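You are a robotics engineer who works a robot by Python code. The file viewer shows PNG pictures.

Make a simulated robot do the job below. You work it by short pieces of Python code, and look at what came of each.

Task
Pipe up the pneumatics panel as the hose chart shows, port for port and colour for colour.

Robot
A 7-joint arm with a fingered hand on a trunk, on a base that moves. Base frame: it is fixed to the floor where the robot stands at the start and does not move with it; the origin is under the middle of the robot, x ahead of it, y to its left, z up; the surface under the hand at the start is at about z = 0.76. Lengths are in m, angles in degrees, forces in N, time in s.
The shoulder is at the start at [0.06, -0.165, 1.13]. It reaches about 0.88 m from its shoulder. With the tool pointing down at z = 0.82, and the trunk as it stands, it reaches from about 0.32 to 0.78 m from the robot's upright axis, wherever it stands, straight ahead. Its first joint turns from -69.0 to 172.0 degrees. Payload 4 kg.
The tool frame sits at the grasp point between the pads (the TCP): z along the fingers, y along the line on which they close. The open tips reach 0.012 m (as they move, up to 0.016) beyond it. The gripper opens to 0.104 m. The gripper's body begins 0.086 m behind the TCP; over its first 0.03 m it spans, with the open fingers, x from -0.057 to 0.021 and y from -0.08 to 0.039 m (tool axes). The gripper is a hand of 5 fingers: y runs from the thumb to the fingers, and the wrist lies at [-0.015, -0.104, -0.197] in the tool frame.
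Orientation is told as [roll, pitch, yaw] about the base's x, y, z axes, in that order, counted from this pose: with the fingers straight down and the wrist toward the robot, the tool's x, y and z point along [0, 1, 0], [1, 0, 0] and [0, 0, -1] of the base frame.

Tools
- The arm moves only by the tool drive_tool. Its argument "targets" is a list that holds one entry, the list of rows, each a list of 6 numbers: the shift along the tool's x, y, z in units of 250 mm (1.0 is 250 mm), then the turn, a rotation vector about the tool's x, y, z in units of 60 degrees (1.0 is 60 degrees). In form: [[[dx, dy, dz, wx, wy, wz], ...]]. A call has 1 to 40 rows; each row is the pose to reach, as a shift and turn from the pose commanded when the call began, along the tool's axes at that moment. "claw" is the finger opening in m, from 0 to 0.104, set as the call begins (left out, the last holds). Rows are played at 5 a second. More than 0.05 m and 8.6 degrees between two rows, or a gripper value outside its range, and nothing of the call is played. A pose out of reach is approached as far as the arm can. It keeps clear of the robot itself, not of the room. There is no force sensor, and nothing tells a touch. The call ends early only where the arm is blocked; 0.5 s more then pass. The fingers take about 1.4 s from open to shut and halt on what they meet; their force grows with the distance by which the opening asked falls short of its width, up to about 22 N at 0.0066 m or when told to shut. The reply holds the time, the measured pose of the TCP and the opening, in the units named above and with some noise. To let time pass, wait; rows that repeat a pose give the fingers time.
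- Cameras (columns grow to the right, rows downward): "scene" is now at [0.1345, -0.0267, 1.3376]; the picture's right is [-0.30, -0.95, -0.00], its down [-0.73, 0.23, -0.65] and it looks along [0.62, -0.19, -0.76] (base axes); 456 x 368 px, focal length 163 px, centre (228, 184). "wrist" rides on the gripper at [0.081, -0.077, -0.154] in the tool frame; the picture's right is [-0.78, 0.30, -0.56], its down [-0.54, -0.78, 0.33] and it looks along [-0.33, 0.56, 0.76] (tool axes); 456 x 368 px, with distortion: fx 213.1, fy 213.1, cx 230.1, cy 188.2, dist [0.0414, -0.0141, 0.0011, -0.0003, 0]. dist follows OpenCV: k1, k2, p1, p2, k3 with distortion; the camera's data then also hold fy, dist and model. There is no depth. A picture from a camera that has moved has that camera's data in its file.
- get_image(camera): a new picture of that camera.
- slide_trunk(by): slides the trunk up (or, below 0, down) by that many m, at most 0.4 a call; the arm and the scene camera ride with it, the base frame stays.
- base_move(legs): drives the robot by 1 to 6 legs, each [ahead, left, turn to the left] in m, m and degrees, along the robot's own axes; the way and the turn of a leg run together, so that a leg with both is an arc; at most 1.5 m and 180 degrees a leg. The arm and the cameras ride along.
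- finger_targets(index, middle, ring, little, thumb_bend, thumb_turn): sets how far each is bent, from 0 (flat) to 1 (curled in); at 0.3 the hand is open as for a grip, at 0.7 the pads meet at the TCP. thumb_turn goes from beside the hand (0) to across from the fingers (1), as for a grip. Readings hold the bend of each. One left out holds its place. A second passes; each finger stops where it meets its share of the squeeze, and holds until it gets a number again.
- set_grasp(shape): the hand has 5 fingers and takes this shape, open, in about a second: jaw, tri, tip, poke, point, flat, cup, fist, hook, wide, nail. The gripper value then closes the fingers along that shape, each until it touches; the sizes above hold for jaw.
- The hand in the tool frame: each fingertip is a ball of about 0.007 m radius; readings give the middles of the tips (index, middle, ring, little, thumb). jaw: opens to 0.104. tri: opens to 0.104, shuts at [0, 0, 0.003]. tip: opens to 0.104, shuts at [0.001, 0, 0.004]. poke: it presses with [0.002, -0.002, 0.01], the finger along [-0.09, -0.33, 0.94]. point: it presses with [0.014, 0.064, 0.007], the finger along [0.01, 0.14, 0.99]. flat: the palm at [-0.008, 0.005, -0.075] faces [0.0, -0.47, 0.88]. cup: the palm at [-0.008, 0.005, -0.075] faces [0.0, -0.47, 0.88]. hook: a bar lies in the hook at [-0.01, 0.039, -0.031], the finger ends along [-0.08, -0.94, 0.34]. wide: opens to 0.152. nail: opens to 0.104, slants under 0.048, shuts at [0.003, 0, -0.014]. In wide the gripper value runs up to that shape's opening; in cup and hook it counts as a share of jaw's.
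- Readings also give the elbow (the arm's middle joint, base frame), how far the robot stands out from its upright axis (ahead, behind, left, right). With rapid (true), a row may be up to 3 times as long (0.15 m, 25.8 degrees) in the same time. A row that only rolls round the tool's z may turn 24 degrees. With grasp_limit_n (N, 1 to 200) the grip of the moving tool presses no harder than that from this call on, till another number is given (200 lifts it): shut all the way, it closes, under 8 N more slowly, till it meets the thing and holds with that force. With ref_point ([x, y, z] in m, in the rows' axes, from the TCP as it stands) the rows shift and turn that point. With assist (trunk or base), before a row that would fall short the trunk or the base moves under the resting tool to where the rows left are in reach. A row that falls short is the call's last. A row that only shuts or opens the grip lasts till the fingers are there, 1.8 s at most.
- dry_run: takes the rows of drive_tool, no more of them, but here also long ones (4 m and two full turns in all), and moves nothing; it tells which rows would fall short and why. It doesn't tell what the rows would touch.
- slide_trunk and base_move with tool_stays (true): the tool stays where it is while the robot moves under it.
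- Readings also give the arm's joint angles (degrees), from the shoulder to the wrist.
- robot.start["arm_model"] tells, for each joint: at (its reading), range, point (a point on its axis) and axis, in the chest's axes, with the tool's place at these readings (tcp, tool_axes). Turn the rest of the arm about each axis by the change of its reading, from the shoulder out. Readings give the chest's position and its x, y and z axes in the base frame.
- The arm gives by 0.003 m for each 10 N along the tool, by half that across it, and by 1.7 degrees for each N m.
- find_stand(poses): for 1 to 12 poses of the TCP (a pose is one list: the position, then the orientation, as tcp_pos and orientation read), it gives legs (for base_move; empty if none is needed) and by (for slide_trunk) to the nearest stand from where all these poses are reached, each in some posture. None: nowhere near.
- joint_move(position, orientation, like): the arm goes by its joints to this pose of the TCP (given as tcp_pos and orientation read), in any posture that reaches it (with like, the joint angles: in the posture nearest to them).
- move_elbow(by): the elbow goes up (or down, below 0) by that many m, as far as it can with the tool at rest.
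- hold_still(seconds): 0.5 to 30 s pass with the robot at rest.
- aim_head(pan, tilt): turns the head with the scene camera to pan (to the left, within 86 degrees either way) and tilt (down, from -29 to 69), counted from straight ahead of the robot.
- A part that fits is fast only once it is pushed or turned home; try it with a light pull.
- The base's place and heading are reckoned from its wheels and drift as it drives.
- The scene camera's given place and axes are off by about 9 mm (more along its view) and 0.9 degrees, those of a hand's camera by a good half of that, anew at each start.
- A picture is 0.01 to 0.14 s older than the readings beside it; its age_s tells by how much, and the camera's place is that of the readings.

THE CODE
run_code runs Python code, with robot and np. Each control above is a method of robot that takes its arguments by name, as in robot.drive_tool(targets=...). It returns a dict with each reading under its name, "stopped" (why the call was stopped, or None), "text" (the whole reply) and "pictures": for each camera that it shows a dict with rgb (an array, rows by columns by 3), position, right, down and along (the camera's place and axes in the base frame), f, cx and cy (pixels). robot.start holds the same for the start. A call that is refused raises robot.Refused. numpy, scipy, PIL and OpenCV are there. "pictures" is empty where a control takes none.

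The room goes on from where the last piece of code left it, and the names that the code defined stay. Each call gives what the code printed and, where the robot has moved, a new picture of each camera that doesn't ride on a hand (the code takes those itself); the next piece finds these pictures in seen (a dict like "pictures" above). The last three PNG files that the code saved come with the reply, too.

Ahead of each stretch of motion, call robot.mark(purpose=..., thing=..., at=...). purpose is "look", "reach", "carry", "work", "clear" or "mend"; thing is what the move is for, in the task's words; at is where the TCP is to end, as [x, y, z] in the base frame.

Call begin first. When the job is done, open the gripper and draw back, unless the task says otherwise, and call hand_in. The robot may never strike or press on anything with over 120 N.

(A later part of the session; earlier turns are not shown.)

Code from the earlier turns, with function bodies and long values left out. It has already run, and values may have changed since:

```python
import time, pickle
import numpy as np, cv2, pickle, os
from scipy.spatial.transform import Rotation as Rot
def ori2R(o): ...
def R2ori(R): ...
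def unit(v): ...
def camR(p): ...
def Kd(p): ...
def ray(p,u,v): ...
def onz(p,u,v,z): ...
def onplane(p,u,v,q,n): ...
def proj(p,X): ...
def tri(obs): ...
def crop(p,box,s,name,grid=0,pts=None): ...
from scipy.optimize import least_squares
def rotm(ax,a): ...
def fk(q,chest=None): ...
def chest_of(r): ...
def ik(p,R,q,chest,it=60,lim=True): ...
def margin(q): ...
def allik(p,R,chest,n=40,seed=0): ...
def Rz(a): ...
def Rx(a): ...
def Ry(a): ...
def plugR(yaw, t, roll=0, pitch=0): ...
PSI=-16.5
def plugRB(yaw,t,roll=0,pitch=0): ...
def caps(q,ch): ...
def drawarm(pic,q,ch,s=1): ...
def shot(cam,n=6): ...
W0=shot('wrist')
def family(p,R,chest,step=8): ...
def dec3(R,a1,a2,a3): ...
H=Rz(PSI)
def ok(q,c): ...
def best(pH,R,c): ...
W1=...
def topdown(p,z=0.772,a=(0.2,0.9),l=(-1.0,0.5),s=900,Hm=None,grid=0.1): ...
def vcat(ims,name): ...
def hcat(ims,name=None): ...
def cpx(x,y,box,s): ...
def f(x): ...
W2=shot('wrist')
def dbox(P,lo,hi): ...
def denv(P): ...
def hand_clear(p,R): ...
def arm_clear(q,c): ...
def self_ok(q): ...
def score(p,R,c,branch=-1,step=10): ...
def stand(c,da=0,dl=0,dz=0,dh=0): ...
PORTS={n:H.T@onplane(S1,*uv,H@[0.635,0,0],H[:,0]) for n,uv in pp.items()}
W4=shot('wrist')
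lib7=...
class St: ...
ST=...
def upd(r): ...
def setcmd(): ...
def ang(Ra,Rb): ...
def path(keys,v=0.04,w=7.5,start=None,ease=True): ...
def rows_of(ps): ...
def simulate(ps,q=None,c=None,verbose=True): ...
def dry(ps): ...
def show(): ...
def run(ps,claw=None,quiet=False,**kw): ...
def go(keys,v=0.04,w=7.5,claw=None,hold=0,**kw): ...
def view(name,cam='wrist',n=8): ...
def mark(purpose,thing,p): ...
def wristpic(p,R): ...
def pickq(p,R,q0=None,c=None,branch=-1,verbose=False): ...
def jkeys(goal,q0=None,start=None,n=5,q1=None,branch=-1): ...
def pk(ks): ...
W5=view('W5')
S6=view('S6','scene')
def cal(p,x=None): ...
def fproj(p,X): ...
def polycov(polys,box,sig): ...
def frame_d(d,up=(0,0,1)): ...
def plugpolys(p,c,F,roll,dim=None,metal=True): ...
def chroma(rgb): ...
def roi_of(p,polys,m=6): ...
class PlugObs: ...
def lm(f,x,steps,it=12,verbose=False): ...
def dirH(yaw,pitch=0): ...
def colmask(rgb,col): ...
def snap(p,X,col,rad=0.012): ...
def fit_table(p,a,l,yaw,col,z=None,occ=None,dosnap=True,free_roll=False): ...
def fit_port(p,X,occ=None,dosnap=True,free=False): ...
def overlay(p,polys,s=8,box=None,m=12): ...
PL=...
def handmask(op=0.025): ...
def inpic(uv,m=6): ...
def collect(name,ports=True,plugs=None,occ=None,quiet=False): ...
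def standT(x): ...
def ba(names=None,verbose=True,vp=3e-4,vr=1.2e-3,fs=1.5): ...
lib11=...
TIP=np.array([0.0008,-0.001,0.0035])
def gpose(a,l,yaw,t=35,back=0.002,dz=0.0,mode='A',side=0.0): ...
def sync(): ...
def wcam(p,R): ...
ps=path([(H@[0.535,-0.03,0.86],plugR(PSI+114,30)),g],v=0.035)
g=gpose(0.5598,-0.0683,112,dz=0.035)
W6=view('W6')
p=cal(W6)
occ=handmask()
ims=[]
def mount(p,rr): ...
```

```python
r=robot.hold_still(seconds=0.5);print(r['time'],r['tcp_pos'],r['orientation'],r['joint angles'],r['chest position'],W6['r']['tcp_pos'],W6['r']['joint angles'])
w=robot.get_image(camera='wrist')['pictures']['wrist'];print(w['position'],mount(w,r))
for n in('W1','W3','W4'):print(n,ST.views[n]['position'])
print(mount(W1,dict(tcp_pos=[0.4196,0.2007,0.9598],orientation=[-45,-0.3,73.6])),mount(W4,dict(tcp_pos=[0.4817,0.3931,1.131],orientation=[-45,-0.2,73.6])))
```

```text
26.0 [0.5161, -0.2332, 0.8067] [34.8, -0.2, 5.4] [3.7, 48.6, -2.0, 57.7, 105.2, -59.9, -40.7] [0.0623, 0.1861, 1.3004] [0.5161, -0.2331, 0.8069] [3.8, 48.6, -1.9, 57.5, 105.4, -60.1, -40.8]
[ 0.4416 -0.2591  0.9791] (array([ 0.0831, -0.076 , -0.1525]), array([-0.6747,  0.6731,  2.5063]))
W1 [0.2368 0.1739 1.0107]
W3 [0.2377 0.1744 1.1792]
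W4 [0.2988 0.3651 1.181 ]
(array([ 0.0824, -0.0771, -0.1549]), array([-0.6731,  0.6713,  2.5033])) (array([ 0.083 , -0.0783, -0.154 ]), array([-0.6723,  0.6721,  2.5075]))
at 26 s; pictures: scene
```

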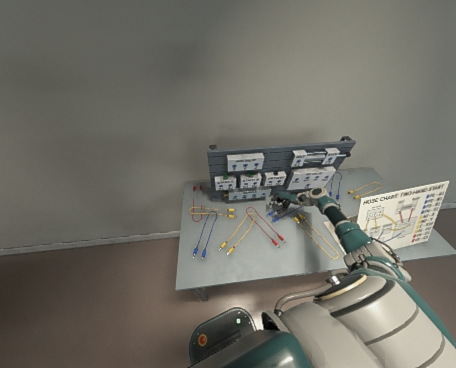

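```python
upd(r)
W7=view('W7');o7=collect('W7',quiet=True)
for k in o7:
    if k in ST.obs['W6']:
        X=H@(PORTS[k] if k in PORTS else ST.p3[k])
        print(k,(o7[k]-ST.obs['W6'][k]).round(2),'predicted by camera data',(fproj(cal(W7),X)-fproj(cal(W6),X)).round(2))
print(np.degrees(Rot.from_matrix(camR(W6).T@camR(W7)).as_rotvec()))
for a in('S5','S6'):print(ST.views[a]['position'],ST.views[a]['along'])
s=robot.get_image(camera='scene')['pictures']['scene'];print(s['position'],s['along'],seen['scene']['position'])
```

```text
R1 [ 0.38 -1.44] predicted by camera data [[-2.22  0.71]]
R2 [ 0.58 -1.1 ] predicted by camera data [[-2.66  1.  ]]
P1 [-0.62 -1.36] predicted by camera data [[-1.42 -0.06]]
P2 [-0.41 -1.11] predicted by camera data [[-1.39  0.03]]
P3 [-0.28 -0.94] predicted by camera data [[-1.41  0.12]]
P4 [-0.25 -0.83] predicted by camera data [[-1.48  0.2 ]]
b2b [-0.55 -0.68] predicted by camera data [[-1.43  0.07]]
y1a [-0.85 -1.08] predicted by camera data [[-1.27 -0.06]]
y1b [-0.87 -1.09] predicted by camera data [[-1.34 -0.  ]]
[-0.1468  0.1261  0.0331]
[0.1947 0.1593 1.5083] [ 0.6076 -0.2455 -0.7554]
[0.1926 0.1544 1.5096] [ 0.6086 -0.2429 -0.7553]
[0.1932 0.1538 1.5095] [ 0.6084 -0.2427 -0.7557] [0.1932 0.1538 1.5095]
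at 26 s; pictures: none, as the robot has not moved
```

```python
print(W1['position'],W2['position'],np.degrees(Rot.from_matrix(camR(W1).T@camR(W2)).as_rotvec()))
W2['cam']='wrist';W2['stand']=0;W2['name']='W2';ST.views['W2']=W2
o2=collect('W2',occ=handmask(0.1),quiet=True)
for k in o2:
    if k in ST.obs['W1']:print(k,(o2[k]-ST.obs['W1'][k]).round(2))
print(W6['r']['orientation'],W7['r']['orientation'],W6['age_s'],W7['age_s'])
```

```text
[0.2368 0.1739 1.0107] [0.2369 0.1738 1.0106] [-0.0126  0.0198  0.0102]
b1a [0.14 0.41]
b1b [0.12 0.46]
y2a [0.19 0.3 ]
r1a [-0.62 -0.04]
r1b [ 0.16 -0.38]
[34.9, -0.2, 5.5] [34.8, -0.2, 5.4] 0.126 0.136
at 26 s; pictures: none, as the robot has not moved
```

```python
import copy
ST.obs['W7']=o7;ST.obs['W2']=o2
obs_old={k:ST.obs.pop(k) for k in('W6','W1')}
W0['r']=robot.start;W2['r']=dict(tcp_pos=[0.4197,0.2006,0.9599],orientation=[-45,-0.3,73.6]);W4['r']=dict(tcp_pos=[0.4817,0.3931,1.131],orientation=[-45,-0.2,73.6])
sv=copy.deepcopy((ST.cal,ST.vn,ST.p3,ST.standoff,PORTS,PL,ST.zp))
names=[n for n in ST.obs if n not in('W3','W4')]
ba(names,vp=1e-4,vr=3e-4)
M=np.mean([np.r_[mount(ST.views[n],ST.views[n]['r'])] for n in('W0','W2','W5','W7')],0)
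orig={}
for n in('W0','W2','W5','W7'):
    p=ST.views[n];orig[n]=dict(p);R=ori2R(p['r']['orientation']);print(n,np.r_[mount(p,p['r'])]-M)
    p['position']=np.array(p['r']['tcp_pos'])+R@M[:3];p['right'],p['down'],p['along']=(R@Rot.from_rotvec(M[3:]).as_matrix()).T
ba(names,vp=1e-4,vr=3e-4)
for n in orig:ST.views[n].update(orig[n])
```

```text
cost 71.2 n 642
wrist [-2.58  1.2  -0.25 -4.08 -1.41  2.27] sd [0.78 0.66 0.75 0.87 1.12 1.31]
scene [ 5.63 -2.36 -7.52  0.26  4.62 -5.52] sd [0.81 1.14 0.75 1.26 1.14 1.11]
g [766.55 641.16  17.37] sd [0.56 1.12 2.85]
box [-0.43 -0.   -0.05  0.13  0.3  -0.28  0.34] sd [1.06 1.47 0.97 0.95 0.95 1.47 0.95]
('s', 0) [-2.87 -2.19  0.21] sd [0.38 0.35 0.84]
S6 med 0.12 vn [ 0.  -0.  -0.   0.   0.1  0. ] bad {}
W0 med 0.13 vn [ 0.  0. -0. -0.  0.  0.] bad {}
W5 med 0.12 vn [ 0.  -0.1 -0.   0.2  0.  -0. ] bad {}
W7 med 0.04 vn [-0.   0.   0.  -0.1 -0.  -0. ] bad {}
W2 med 0.13 vn [-0.  -0.  -0.  -0.1 -0.   0. ] bad {}
W0 [ 0.0002 -0.0011  0.001  -0.0001  0.0011  0.0001]
W2 [ 0.0002  0.0005 -0.0017  0.0011 -0.0009 -0.0022]
W5 [-0.0012 -0.0009  0.     -0.0008 -0.0012  0.0015]
W7 [ 0.0008  0.0015  0.0006 -0.0001  0.001   0.0006]
cost 94.8 n 642
wrist [-2.72  1.72  1.08 -5.03 -1.09  5.96] sd [0.81 0.69 0.77 0.91 1.18 1.39]
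scene [ 4.93 -1.9  -6.83  0.33  5.94 -3.24] sd [0.83 1.15 0.76 1.28 1.17 1.15]
g [765.33 641.78  12.76] sd [0.62 1.14 2.95]
box [-1.21 -0.43  0.37  0.3   1.   -0.64  0.62] sd [1.07 1.48 0.99 0.95 0.96 1.47 0.96]
('s', 0) [-2.26 -3.32  0.92] sd [0.39 0.36 0.87]
S6 med 0.17 vn [-0.  -0.  -0.   0.  -0.2  0.1] bad {}
W0 med 0.15 vn [-0.  -0.   0.   0.2 -0.1  0. ] bad {}
W5 med 0.19 vn [ 0.1  0.2  0.  -0.5  0.2 -0. ] bad {'b2b': np.float64(1.9)}
W7 med 0.15 vn [-0.  -0.1  0.   0.3 -0.1  0. ] bad {'y1a': np.float64(0.8)}
W2 med 0.19 vn [ 0. -0. -0. -0.  0. -0.] bad {}
at 26 s; pictures: none, as the robot has not moved
```

```python
ST.cal,ST.vn,ST.p3,ST.standoff,_P,_L,ST.zp=copy.deepcopy(sv);PORTS.update(_P);PL.update(_L)
ba(names,vp=1.5e-4,vr=4e-4)
ST.M=M.copy();ST.M[:3]=[0.0818,-0.0772,-0.1535]
lib12=r'''
def handpose(p):
    R=Rot.from_matrix(camR(p)).as_matrix()@Rot.from_rotvec(ST.M[3:]).as_matrix().T
    return np.array(p['position'])-R@ST.M[:3],R
def sync(p=None):
    p=p or robot.get_image(camera='wrist')['pictures']['wrist']
    ST.cp,ST.cR=handpose(p)
def wcam(p,R):
    o=dict(ST.views['W7']);o['position']=p+R@ST.M[:3];o['right'],o['down'],o['along']=(R@Rot.from_rotvec(ST.M[3:]).as_matrix()).T
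    return cal(o)
def toolcam(pic):
    """the picture with its camera placed in the tool frame"""
    o=wcam(np.zeros(3),np.eye(3));o['rgb']=pic['rgb'];return o
def circ(p,X,r):
    d=unit(X-p['position']);F=frame_d(d,(0.3,0.5,0.8));b=np.radians(np.arange(24)*15)
    return fproj(p,X+r*(np.outer(np.cos(b),F[:,1])+np.outer(np.sin(b),F[:,2])))
'''
open('/workdir/lib12.py','w').write(lib12);exec(lib12)
lib7=lib7.replace("""        n=int(np.ceil(L+1.2));wts=np.ones(n);wts[0]=0.5;wts[-1]=0.45
        if n>3:wts[-2]=0.85""","""        head=[0.5];tail=[0.8,0.4,0.08,0.005] if ease==2 else [0.8,0.4]
        n=max(0,int(np.ceil(L-sum(head)-sum(tail))));wts=np.array(head+[1.]*n+tail)""").replace("def go(keys,v=0.04,w=7.5,claw=None,hold=0,**kw):\n    ps=path(keys,v,w)","def go(keys,v=0.04,w=7.5,claw=None,hold=0,ease=2,**kw):\n    ps=path(keys,v,w,ease=ease)")
open('/workdir/lib7.py','w').write(lib7);exec(lib7)
tc=toolcam(W7);ft=np.array(W7['r']['fingertips'])
tc0=toolcam(W0);ft0=np.array(robot.start['fingertips'])
hcat([overlay(tc,[(1,circ(tc,ft[i],0.007)) for i in(0,4)],10),overlay(tc0,[(1,circ(tc0,ft0[i],0.007)) for i in(0,1,2,4)],5)],'a.png')
x,uv,rms=fit_table(cal(W7),*PL['b2a'],'b',occ=handmask());print(x,rms,ST.zp,H.T@handpose(W7)[0])
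```

```text
cost 70.1 n 642
wrist [-2.52  1.11 -0.2  -4.18 -1.59  2.14] sd [0.84 0.7  0.84 0.94 1.19 1.4 ]
scene [ 5.59 -2.43 -7.44  0.2   4.57 -5.69] sd [0.85 1.2  0.86 1.32 1.17 1.22]
g [766.55 641.26  17.49] sd [0.63 1.15 2.92]
box [-0.51 -0.01  0.03  0.15  0.31 -0.31  0.33] sd [1.06 1.47 0.98 0.95 0.95 1.47 0.95]
('s', 0) [-2.92 -2.17  0.28] sd [0.42 0.39 0.87]
S6 med 0.12 vn [ 0.  -0.  -0.   0.   0.1  0. ] bad {}
W0 med 0.12 vn [ 0.   0.  -0.  -0.1  0.   0. ] bad {}
W5 med 0.11 vn [ 0.  -0.1 -0.   0.3  0.  -0. ] bad {}
W7 med 0.04 vn [-0.   0.1  0.  -0.2 -0.  -0. ] bad {}
W2 med 0.11 vn [-0.  -0.  -0.  -0.1 -0.   0.1] bad {}
[  0.5607  -0.0679 113.2631  -0.0555] 2.0000647654347037 0.7665548802789659 [ 0.5616 -0.075   0.8067]
at 26 s; pictures: a.png
```

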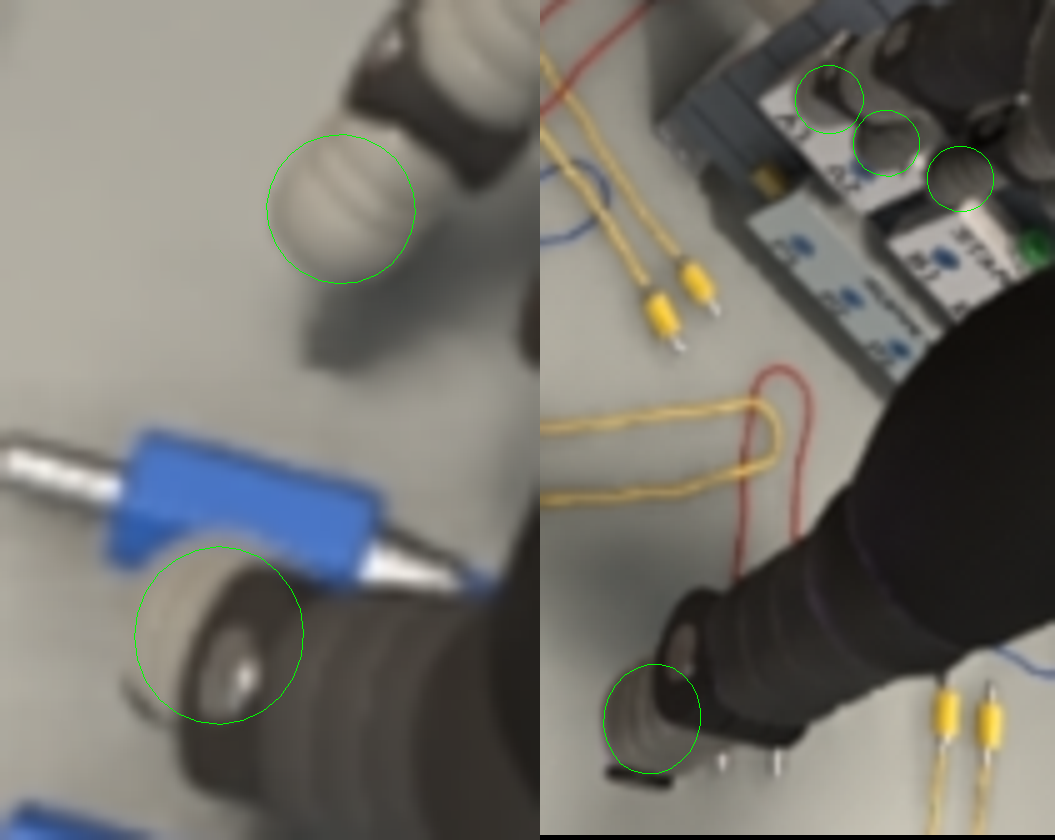

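```python
sync(W7)
PL['b2a']=tuple(x[:3])
g=gpose(*x[:3])
r=go([g],v=0.014)
W8=view('W8');hp=handpose(W8);print('true-goal',(H.T@(hp[0]-g[0])*1000).round(1),ang(hp[1],g[1]))
x8,uv,rms=fit_table(cal(W8),*PL['b2a'],'b',occ=handmask(),dosnap=False);print(x8,rms)
crop(W8,(170,180,300,290),8,'a.png',10)
```

```text
t 27.2 tcpH [ 0.5654 -0.0734  0.7734] err mm [ 2.  -1.6  2.9] deg [ 0.24  0.21 -0.06] open 0.0258 q [ 11.  44.  -4.  46. 104. -63. -49.] elbowH [ 0.235 -0.148  1.064] chest [0.062, 0.1865, 1.3005] stopped None
   tips [0.0013, 0.02, 0.0043] [0.0008, -0.0227, 0.0021] arm clr [0.105 0.061 0.075 0.254]
true-goal [-0.7 -0.5  0.4] 0.2867821517027644
[  0.5591  -0.0678 113.3595  -0.424 ] 5.055494147423122
at 27 s; pictures: scene, a.png
```

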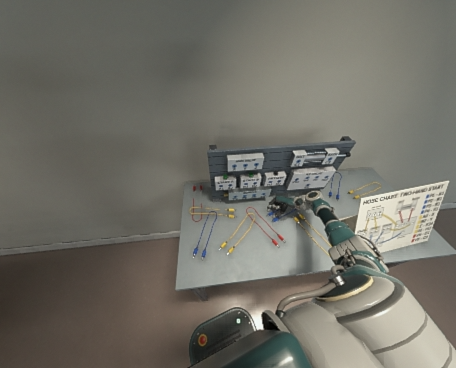

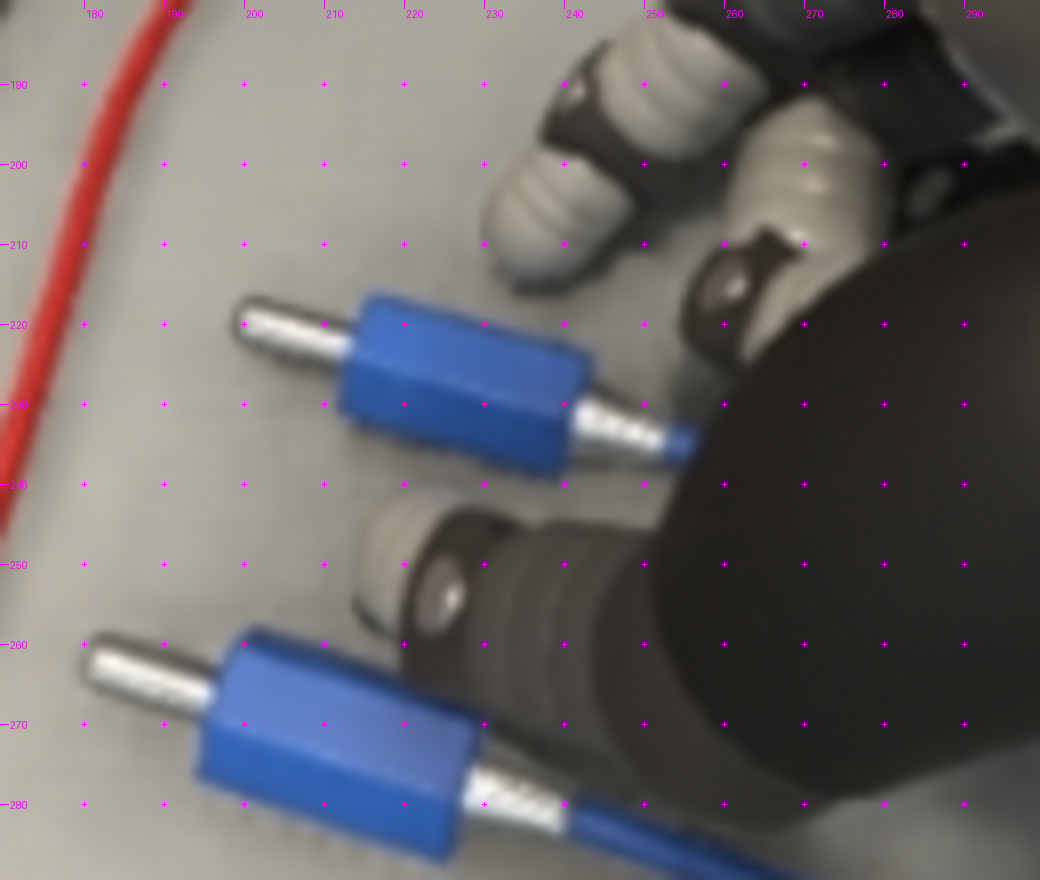

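```python
ST.obs['W8']=collect('W8',quiet=True);print(list(ST.obs['W8']))
def pnp(name,obs=None):
    p0=ST.views[name];obs=obs or ST.obs[name];ks=list(obs)
    X=np.array([H@(PORTS[k] if k in PORTS else ST.p3[k]) for k in ks]);U=np.array([obs[k] for k in ks])
    s=least_squares(lambda x:(fproj(cal(p0,ST.cal['wrist']+x),X)-U).ravel(),np.zeros(6),x_scale=1e-3,loss='soft_l1',f_scale=0.3)
    p=cal(p0,ST.cal['wrist']+s.x);tc=wcam(np.zeros(3),np.eye(3))
    R=camR(p)@camR(tc).T;t=p['position']-R@tc['position']
    return t,R,np.abs(s.fun).mean()
for n,o in(('W5',None),('W6',obs_old['W6']),('W7',None),('W8',None)):
    t,R,e=pnp(n,o);p=ST.views[n];hp=handpose(p);Rr=ori2R(p['r']['orientation']);rr=p['r'];f_=fk(rr['joint angles'],chest_of(rr))
    rv=lambda A:np.degrees(H.T@Rot.from_matrix(A@R.T).as_rotvec()).round(2)
    print(n,'res',round(e,2),'camdata-pnp',(H.T@(hp[0]-t)*1000).round(1),rv(hp[1]),'tcp-pnp',(H.T@(rr['tcp_pos']-t)*1000).round(1),rv(Rr),'fk-pnp',(H.T@(f_[0]-t)*1000).round(1),rv(f_[1]))
```

```text
['P1', 'P2', 'P3', 'P4', 'b2a', 'y1a', 'y1b']
W5 res 0.09 camdata-pnp [-0.2  0.  -0. ] [-0.04  0.02 -0.05] tcp-pnp [0.9 1.2 0.6] [-0.   -0.03  0.02] fk-pnp [-0.9 -1.4  1.3] [-0.14 -0.19 -0.  ]
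W6 res 0.04 camdata-pnp [-0.8  0.5 -1. ] [-0.1  -0.09  0.07] tcp-pnp [-0.5 -2.4 -0.3] [-0.19  0.01  0.12] fk-pnp [-1.1 -2.7  1.5] [-0.17 -0.21 -0.01]
W7 res 0.03 camdata-pnp [0.1 0.  0.1] [ 0.02 -0.01  0.  ] tcp-pnp [-0.4 -2.   0.1] [-0.01 -0.    0.05] fk-pnp [-1.6 -1.8  1.3] [-0.13 -0.17  0.09]
W8 res 0.09 camdata-pnp [-1.9  0.5  0.4] [-0.15  0.3  -0.09] tcp-pnp [ 0.8 -0.6  2.9] [-0.13  0.32 -0.16] fk-pnp [-2.3 -1.4  2.2] [-0.2   0.19 -0.18]
at 27 s; pictures: none, as the robot has not moved
```

```python
r=run([(ST.cp,ST.cR)],claw=0.0)
for i in range(4):
    w=robot.get_image(camera='wrist');w=w['pictures']['wrist'];print(H.T@handpose(w)[0],w['age_s']);time.sleep(0.3)
W9=view('W9');ST.obs['W9']=collect('W9',quiet=True)
print({k:(ST.obs['W9'][k]-ST.obs['W8'][k]).round(2) for k in ST.obs['W9'] if k in ST.obs['W8']})
crop(W9,(170,180,300,290),8,'a.png',10);print(r['bend'],r['fingertips'])
```

```text
t 27.9 tcpH [ 0.5656 -0.0731  0.7736] err mm [ 2.2 -1.2  3.1] deg [ 0.24  0.21 -0.06] open 0.0074 q [ 11.  44.  -4.  46. 104. -63. -49.] elbowH [ 0.235 -0.148  1.064] chest [0.062, 0.1867, 1.3004] stopped None
   tips [0.0008, 0.0132, 0.0049] [0.002, -0.0153, 0.0048] arm clr [0.106 0.061 0.076 0.254]
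[ 0.563  -0.0719  0.7711] 0.142
[ 0.563  -0.0719  0.7711] 0.142
[ 0.563  -0.0719  0.7711] 0.142
[ 0.563  -0.0719  0.7711] 0.142
{'P1': array([ 0.41, -0.34]), 'P2': array([ 0.49, -0.25]), 'P3': array([ 0.44, -0.24]), 'P4': array([ 0.51, -0.19]), 'b2a': array([ 0.36, -0.69]), 'y1a': array([ 0.3 , -0.33]), 'y1b': array([ 0.3, -0.4])}
[0.64, 0.93, 0.95, 0.96, 0.67, 1.0] [[0.0008, 0.0132, 0.0049], [-0.0097, -0.0036, -0.0461], [-0.0247, -0.007, -0.056], [-0.0351, -0.0082, -0.0621], [0.002, -0.0153, 0.0048]]
at 28 s; pictures: scene, a.png
```

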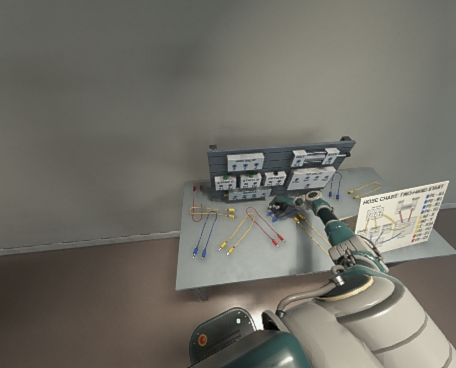

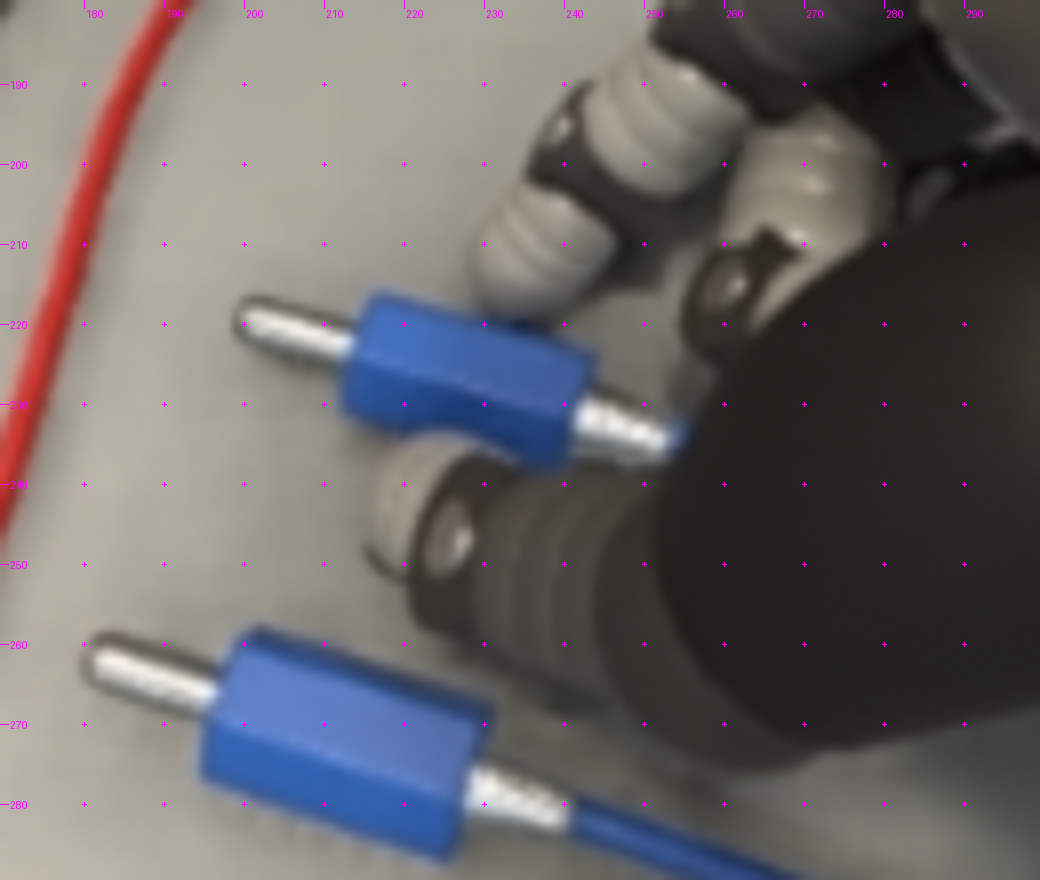

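```python
lib13=r'''
def handmask2(pic):
    tc=toolcam(pic);ft=np.array(pic['r']['fingertips']);th=fproj(tc,ft[4])[0]
    m=np.zeros((368,456),np.uint8)
    cv2.fillPoly(m,[np.array([(456,222),(370,168),(318,140),(296,141),(282,152),(258,165),(240,183),(233,198),(246,208),(252,214),(252,230),(248,245),(250,270),(262,286),(290,279),(322,267),(335,305),(360,335),(388,356),(390,368),(456,368)])],1)
    cv2.fillPoly(m,[np.round(th+np.array([(-11,0),(-8,-7),(-3,-10.5),(3,-10.5),(10,-8),(16,-6),(32,-7),(36,28),(14,23),(-3,16),(-10,9)])).astype(np.int32)],1)
    return m>0
class PlugObs2:
    """chroma silhouette + luma inner edges"""
    def __init__(s,p,c,F,roll=0,occ=None,dil=3,wl=0.6):
        s.p=p;pl=plugpolys(p,c,F,roll,metal=False);s.box=roi_of(p,pl,8);x0,y0,x1,y1=s.box
        m=sum(polycov(pl,s.box,0).values())
        s.mask=cv2.dilate((m>0.1).astype(np.uint8),cv2.getStructuringElement(cv2.MORPH_ELLIPSE,(2*dil+1,2*dil+1)))>0
        cov=polycov(plugpolys(p,c,F,roll),s.box,0.8)
        s.m2=(cv2.GaussianBlur(m,(0,0),0.8)>0.9)&(cov.get(9,0)+cov.get(10,0)<0.05)
        if occ is not None:s.mask&=~occ[y0:y1,x0:x1];s.m2&=~occ[y0:y1,x0:x1]
        im=p['rgb'][y0:y1,x0:x1];s.Y=chroma(im)[s.mask];s.L=(im.astype(float)@[0.3,0.59,0.11])[s.m2];s.wl=wl
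        yy,xx=np.mgrid[y0:y1,x0:x1];a,b=fproj(p,[c-F[:,0]*0.013,c+F[:,0]*0.013]);e=(b-a)/np.sum((b-a)**2)
        s.u=((xx-a[0])*e[0]+(yy-a[1])*e[1]-0.5)*2;s.v=(-(xx-a[0])*e[1]+(yy-a[1])*e[0])*2
    def res(s,c,F,roll,dim=None):
        cov=polycov(plugpolys(s.p,c,F,roll,dim),s.box,0);out=[]
        for sig,mask,Y,w in((ST.sigc[s.p['cam']],s.mask,s.Y,1),(ST.sig[s.p['cam']],s.m2,s.L,s.wl)):
            B=[cv2.GaussianBlur(v,(0,0),sig)[mask] for k,v in cov.items() if k<=8]
            if not B or mask.sum()<5:out.append((Y-Y.mean(0)).ravel()*w);continue
            tot=sum(B);u=s.u[mask];v=s.v[mask]
            A=np.stack([np.ones_like(tot),tot,(1-tot)*u,(1-tot)*v]+B+[b*u for b in B]+[b*u*u for b in B],1)
            reg=np.diag([1e-3,1e-3,1,1]+[0.1]*len(B)+[1.]*len(B)+[1.]*len(B))
            x=np.linalg.solve(A.T@A+reg,A.T@Y);out.append((Y-A@x).ravel()*w)
        return np.concatenate(out)
def nomF(t=35,mode='A'):
    R=(plugR if mode=='A' else plugRB)(0,t);return R.T   # columns: plug d, left, up in tool axes
def handF(x,N):return N@Rz(x[3])@Ry(-x[4])
def fit_hand(pic,x0=None,t=35,mode='A',occ=None,pri=None,rolls=(-25,0,25),verbose=True):
    """x = centre (d,left,up from the middle of the tips), yaw, pitch, roll"""
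    tc=toolcam(pic);ft=np.array(pic['r']['fingertips']);mid=(ft[0]+ft[4])/2;N=nomF(t,mode)
    oc=handmask2(pic) if occ is None else handmask2(pic)|occ
    x0=np.array([0.002,0,-0.0015,0,0,0.] if x0 is None else x0,float)
    mu,sg=pri or (np.array([0.002,0,-0.001,0,0,0]),np.array([0.01,0.0003,0.001,4,3,1e3]))
    C=lambda x:mid+N@x[:3];best=None
    for ro in rolls:
        x=x0.copy();x[5]+=ro
        for dil in(5,3,3):
            o=PlugObs2(tc,C(x),handF(x,N),x[5],oc,dil)
            f=lambda x:np.r_[o.res(C(x),handF(x,N),x[5])/6,(x-mu)/sg]
            x,r,sd=lm(f,x,[3e-4,3e-4,4e-4,1,1.5,3])
        e=np.mean(r**2)
        if best is None or e<best[0]:best=(e,x,sd)
    e,x,sd=best;c=C(x);F=handF(x,N);tip=c+F[:,0]*(ST.dim['L']/2+ST.dim['stem'])
    if verbose:print('in hand: c mm',(x[:3]*1000).round(1),'yaw,pitch,roll',x[3:].round(1),'sd',(sd[:3]*1000).round(2),sd[3:].round(1),'rms',round(6*np.sqrt(e),1),'tip px',fproj(tc,tip)[0].round(1))
    return dict(x=x,c=c,F=F,tip=tip,tc=tc,N=N)
def ovl_hand(h,s=8,box=(180,190,275,265)):return overlay(h['tc'],plugpolys(h['tc'],h['c'],h['F'],h['x'][5]),s,box)
'''
open('/workdir/lib13.py','w').write(lib13);exec(lib13)
h9=fit_hand(W9,rolls=(0,))
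mark('carry','blue hose plug to port V1',H@(PORTS['V1']-[0.016,0,0]))
p0=ST.cp.copy()
r=run([(p0+[0,0,z],ST.cR) for z in(0.005,0.013,0.025,0.036,0.04,0.04)])
W10=view('W10');h10=fit_hand(W10,h9['x'])
hcat([ovl_hand(h9,7),ovl_hand(h10,7)],'a.png');crop(W10,(0,0,456,368),2,'b.png')
```

```text
in hand: c mm [ 1.1 -0.1 -1. ] yaw,pitch,roll [ 1.2 -0.9 -5.6] sd [0.14 0.19 0.41] [0.4 0.9 0.7] rms 2.5 tip px [199.6 219.7]
t 29.6 tcpH [ 0.5636 -0.0736  0.8097] err mm [ 0.2 -1.7 -0.8] deg [ 0.24  0.21 -0.06] open 0.0 q [  5.  48.  -2.  57. 104. -62. -41.] elbowH [ 0.219 -0.172  1.078] chest [0.0624, 0.1861, 1.3004] stopped None
   tips [0.0026, 0.0044, 0.0034] [-0.0015, -0.0038, 0.0025] arm clr [0.144 0.062 0.063 0.255]
in hand: c mm [ 7.5 -0.  -2.7] yaw,pitch,roll [ 54.6  -6.1 -12. ] sd [0.24 0.2  0.7 ] [0.9 1.5 2.2] rms 4.1 tip px [198.8 243.7]
at 30 s; pictures: scene, a.png, b.png
```

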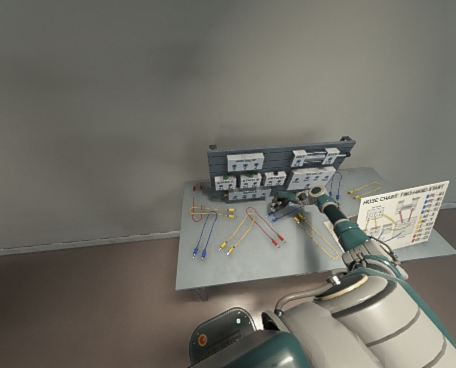

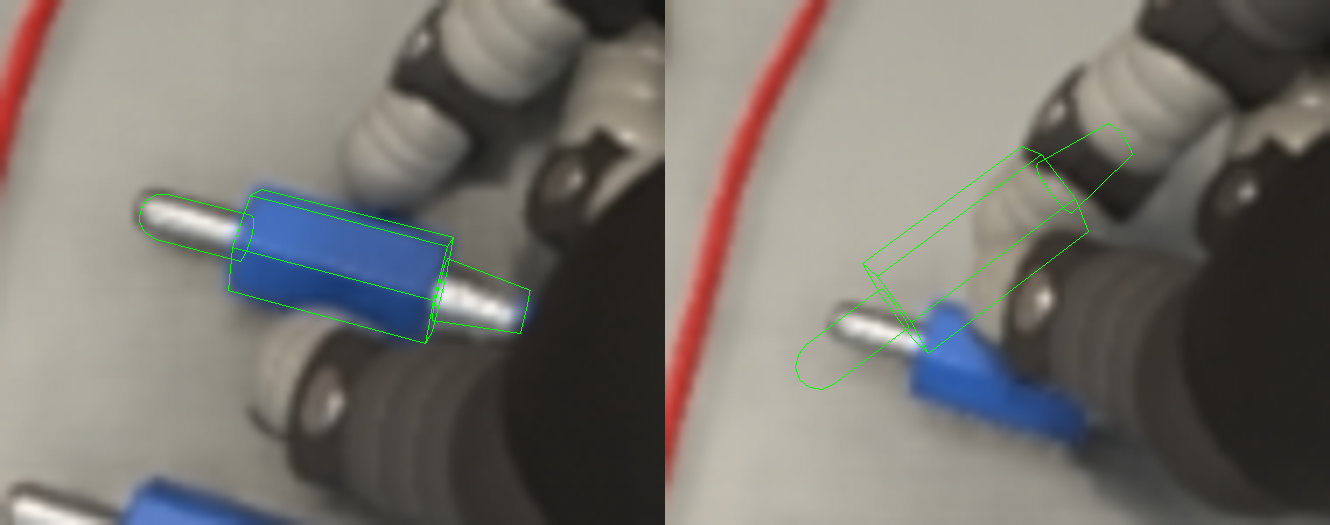

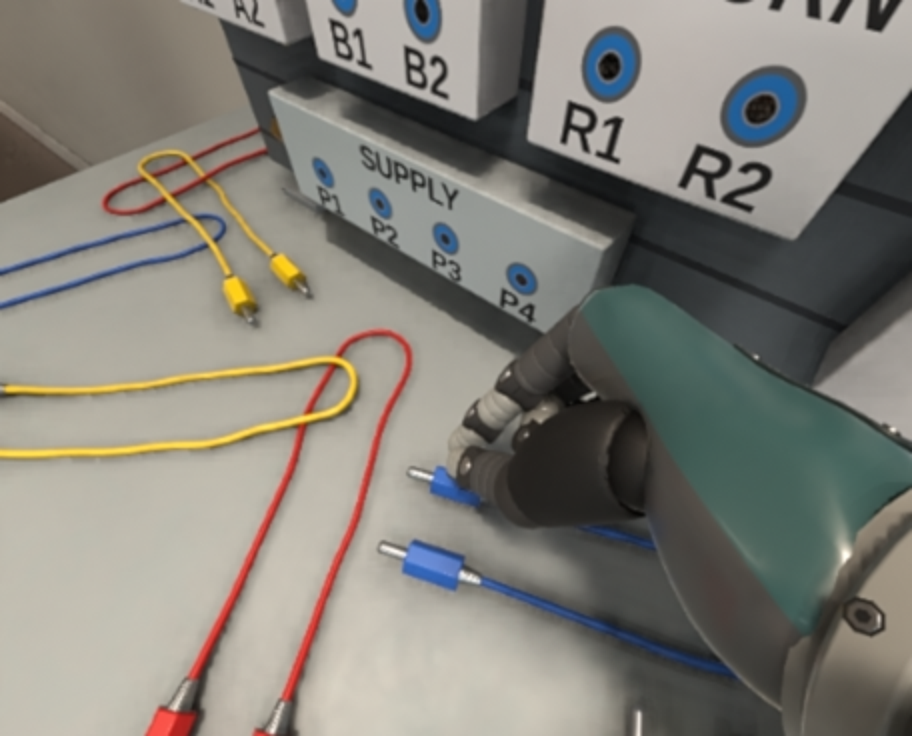

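```python
ST.obs.pop('W8',None)
ob=collect('W10',quiet=True,occ=handmask2(W10));ob.pop('b2a',None);print(list(ob))
t,R,e=pnp('W10',ob);hp=handpose(W10);print(e,(H.T@(hp[0]-t)*1000).round(1),(H.T@(ST.p-t)*1000).round(1))
lib14=r'''
def posed(pic,t,R):
    o=wcam(t,R);o['rgb']=pic['rgb'];return o
'''
exec(lib14)
pc=posed(W10,t,R)
x,uv,rms=fit_table(pc,*PL['b2a'],'b',occ=handmask2(W10),dosnap=False);print(x,rms)
overlay(pc,plugpolys(pc,H@[x[0],x[1],ST.zp],frame_d(dirH(x[2])),0),10).save('a.png')
```

```text
['R1', 'R2', 'P1', 'P2', 'P3', 'P4', 'b2b', 'y1a', 'y1b']
0.04964283959281267 [ 0.3 -0.3 -0. ] [ 1.3 -1.3  0.4]
[  0.5597  -0.0677 115.2309  -0.1461] 4.730436929766041
at 30 s; pictures: a.png
```

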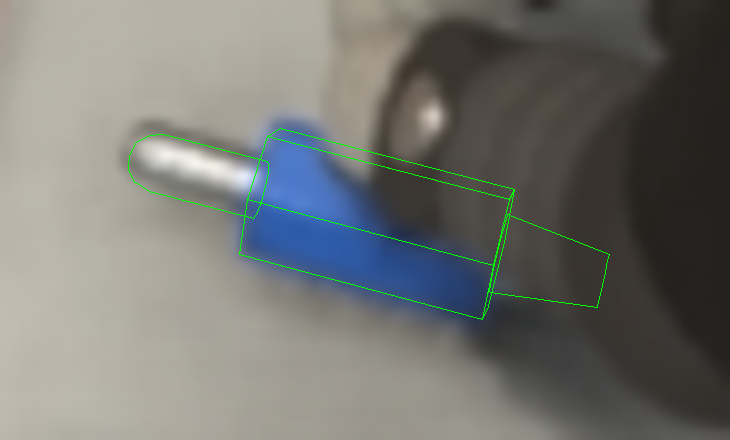

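```python
mark('mend','blue hose plug: grip again, gently',g[0])
sync(W10)
g=gpose(0.5600,-0.0678,113.3,dz=-0.001,back=0.001)
r=go([g],v=0.011,claw=0.026,ease=1)
r=run([g],claw=0.0,grasp_limit_n=5)
W11=view('W11');h11=fit_hand(W11,rolls=(0,));print((H.T@(handpose(W11)[0]-g[0])*1000).round(1))
p0=ST.cp.copy()
r=run([(p0+[0,0,z],ST.cR) for z in(0.004,0.01,0.018,0.025,0.028,0.028)])
W12=view('W12');h12=fit_hand(W12,h11['x'])
hcat([ovl_hand(h11,7),ovl_hand(h12,7)],'a.png');crop(W12,(0,0,456,368),2,'b.png')
```

```text
t 31.1 tcpH [ 0.5628 -0.0711  0.7728] err mm [ 0.4 -0.3  3.3] deg [-0.24 -0.21 -0.3 ] open 0.0253 q [ 10.  44.  -3.  48. 103. -62. -48.] elbowH [ 0.234 -0.146  1.064] chest [0.0619, 0.1865, 1.3005] stopped None
   tips [0.0, 0.0205, 0.0042] [0.0011, -0.0209, 0.0035] arm clr [0.106 0.063 0.076 0.256]
t 31.8 tcpH [ 0.5642 -0.0702  0.7725] err mm [1.8 0.6 3. ] deg [-0.07 -0.35 -0.  ] open 0.0079 q [ 10.  44.  -3.  47. 103. -62. -48.] elbowH [ 0.235 -0.15   1.063] chest [0.062, 0.1869, 1.3004] stopped None
   tips [-0.0002, 0.0129, 0.0047] [0.0011, -0.0147, 0.0051] arm clr [0.106 0.062 0.077 0.255]
in hand: c mm [ 0.5  0.8 -2.6] yaw,pitch,roll [ 1.   0.5 -5.8] sd [0.1  0.19 0.42] [0.4 0.9 0.8] rms 2.1 tip px [200.9 221.5]
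[1.6 0.2 1.8]
t 33.5 tcpH [ 0.5616 -0.0698  0.7995] err mm [-0.7  1.   2. ] deg [-0.18 -0.08 -0.1 ] open 0.0 q [  6.  48.  -4.  56. 105. -61. -42.] elbowH [ 0.223 -0.168  1.072] chest [0.0631, 0.1872, 1.2994] stopped None
   tips [0.0022, 0.0038, 0.0039] [0.0, -0.0074, 0.0035] arm clr [0.133 0.064 0.068 0.257]
in hand: c mm [ -1.8   3.7 -15.4] yaw,pitch,roll [ 9.8 -5.6 53.7] sd [0.15 0.22 0.64] [1.  1.6 2.2] rms 6.0 tip px [202.2 236.3]
at 34 s; pictures: scene, a.png, b.png
```

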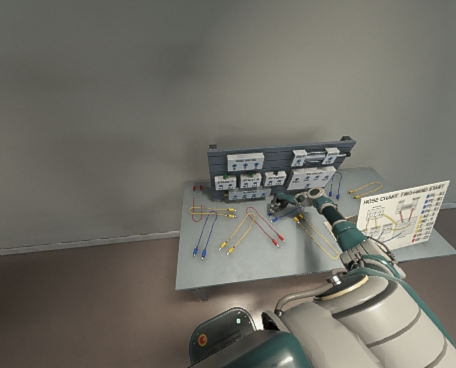

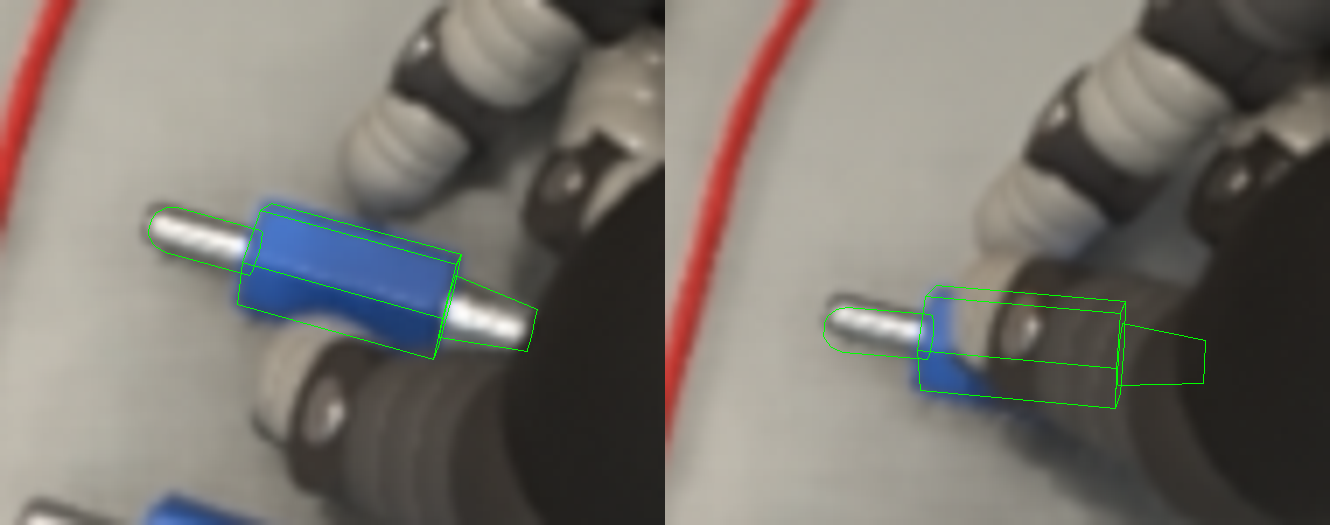

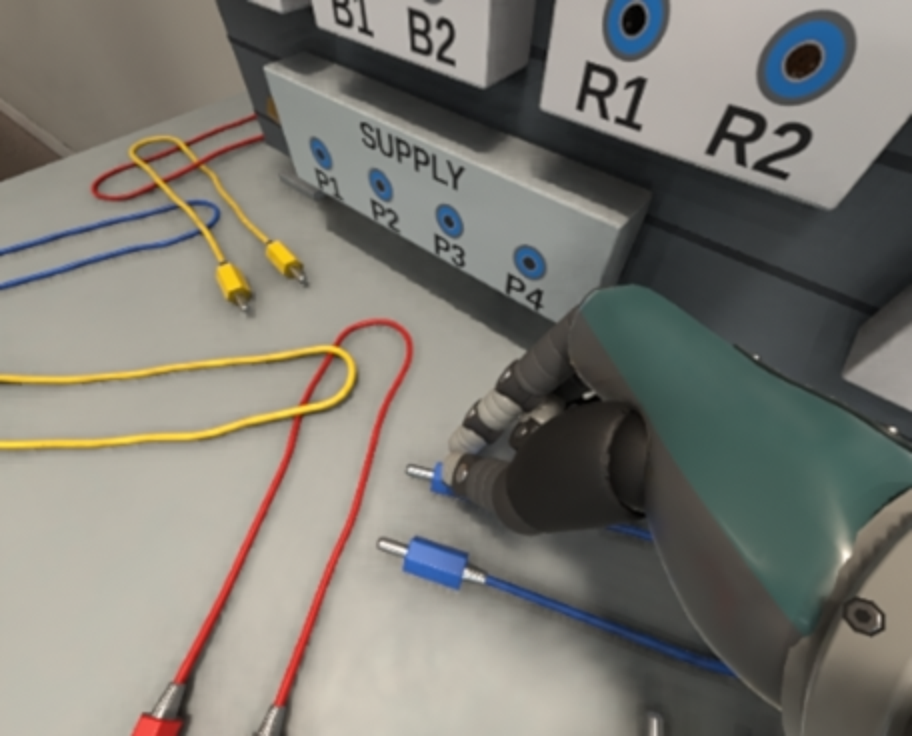

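```python
mark('mend','blue hose plug: change to the nail pinch',ST.cp)
r=robot.set_grasp(shape='nail');upd(r);print(r['opening'],r['bend'],r['fingertips'])
r=run([(ST.cp,ST.cR)],claw=0.025);print(r['opening'],r['bend'],r['fingertips'])
W13=view('W13');crop(W13,(180,130,340,300),7,'a.png',10)
S7=view('S7','scene');crop(S7,(240,170,330,240),12,'b.png')
```

```text
0.0923 [0.33, 0.93, 0.96, 0.97, 0.34, 0.99] [[-0.0004, 0.0548, 0.0027], [-0.0096, -0.0034, -0.0466], [-0.0256, -0.0069, -0.0573], [-0.0358, -0.0087, -0.063], [0.0007, -0.0566, 0.0017]]
t 36.4 tcpH [ 0.5616 -0.0698  0.7994] err mm [-0.7  1.   1.9] deg [-0.18 -0.08 -0.1 ] open 0.0258 q [  6.  48.  -4.  56. 105. -61. -42.] elbowH [ 0.223 -0.168  1.072] chest [0.0631, 0.1872, 1.2994] stopped None
   tips [0.0014, 0.0198, -0.0141] [0.0019, -0.0209, -0.0149] arm clr [0.133 0.063 0.069 0.256]
0.0258 [0.72, 0.93, 0.95, 0.96, 0.5, 1.0] [[0.0014, 0.0198, -0.0141], [-0.0089, -0.0048, -0.048], [-0.0252, -0.0073, -0.0541], [-0.036, -0.0077, -0.0627], [0.0019, -0.0209, -0.0149]]
at 36 s; pictures: scene, a.png, b.png
```

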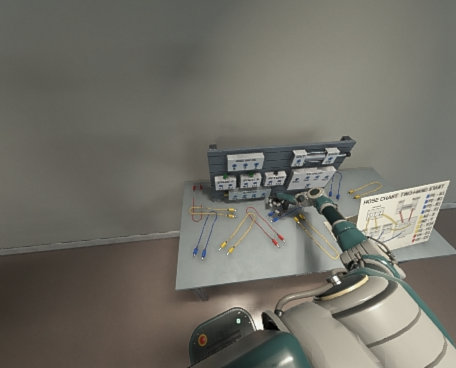

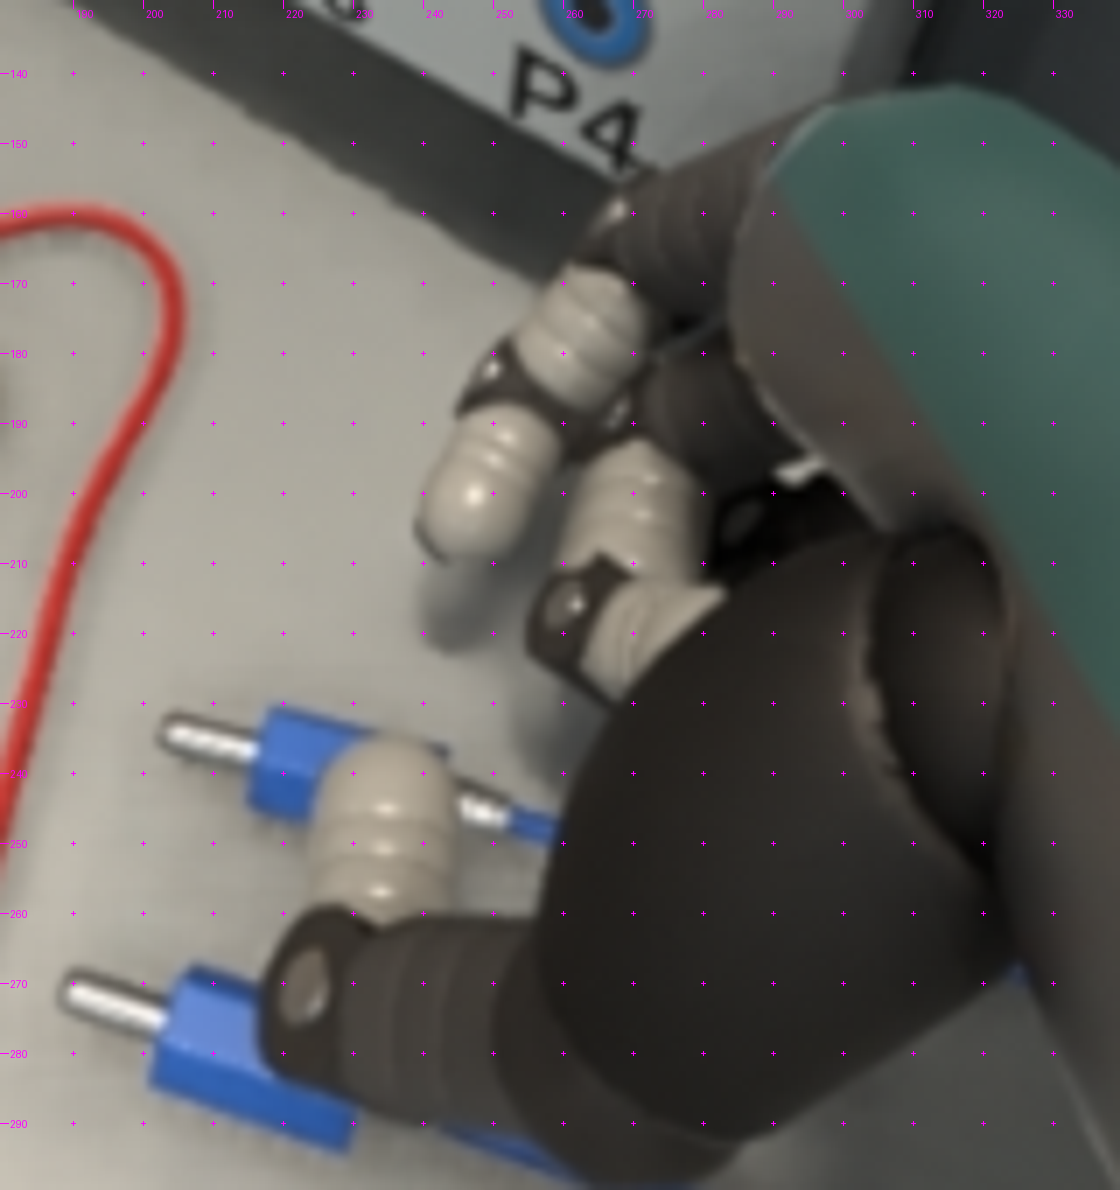

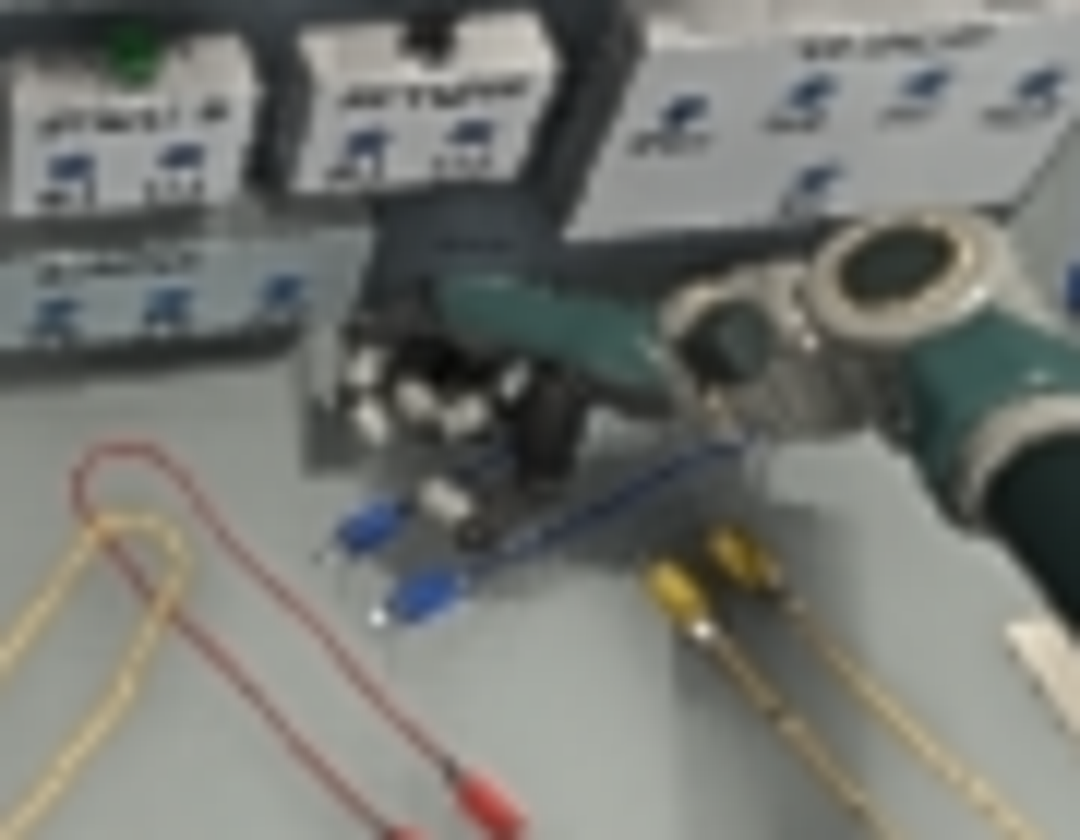

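```python
ims=[]
for p in(W9,W11,W12,W13):
    tc=toolcam(p);ft=np.array(p['r']['fingertips']);print(p['name'],p['r']['bend'],p['r']['opening'],p['age_s'])
    ims.append(overlay(tc,[(1,circ(tc,ft[i],0.007)) for i in(0,4)],9,(195,180,270,265)))
vcat([hcat(ims[:2]),hcat(ims[2:])],'a.png')
tc=toolcam(W13)
for n,uv,x_ in(('thumbIP',(223,270),0.011),('indexDIP',(249.5,182),0.009),('indexPIP',(268,159),0.013),('midDIP',(261,216),-0.001)):print(n,onplane(tc,*uv,[x_,0,0],[1,0,0]))
```

```text
W9 [0.64, 0.93, 0.95, 0.96, 0.67, 1.0] 0.0074 0.142
W11 [0.63, 0.93, 0.95, 0.96, 0.65, 1.0] 0.0079 0.142
W12 [0.7, 0.94, 0.96, 0.97, 0.7, 1.0] 0.0 0.141
W13 [0.72, 0.93, 0.95, 0.96, 0.5, 1.0] 0.0258 0.118
thumbIP [ 0.011  -0.0443 -0.0241]
indexDIP [ 0.009   0.0355 -0.0183]
indexPIP [ 0.013   0.0459 -0.0433]
midDIP [-0.001   0.0015 -0.0337]
at 36 s; pictures: a.png
```

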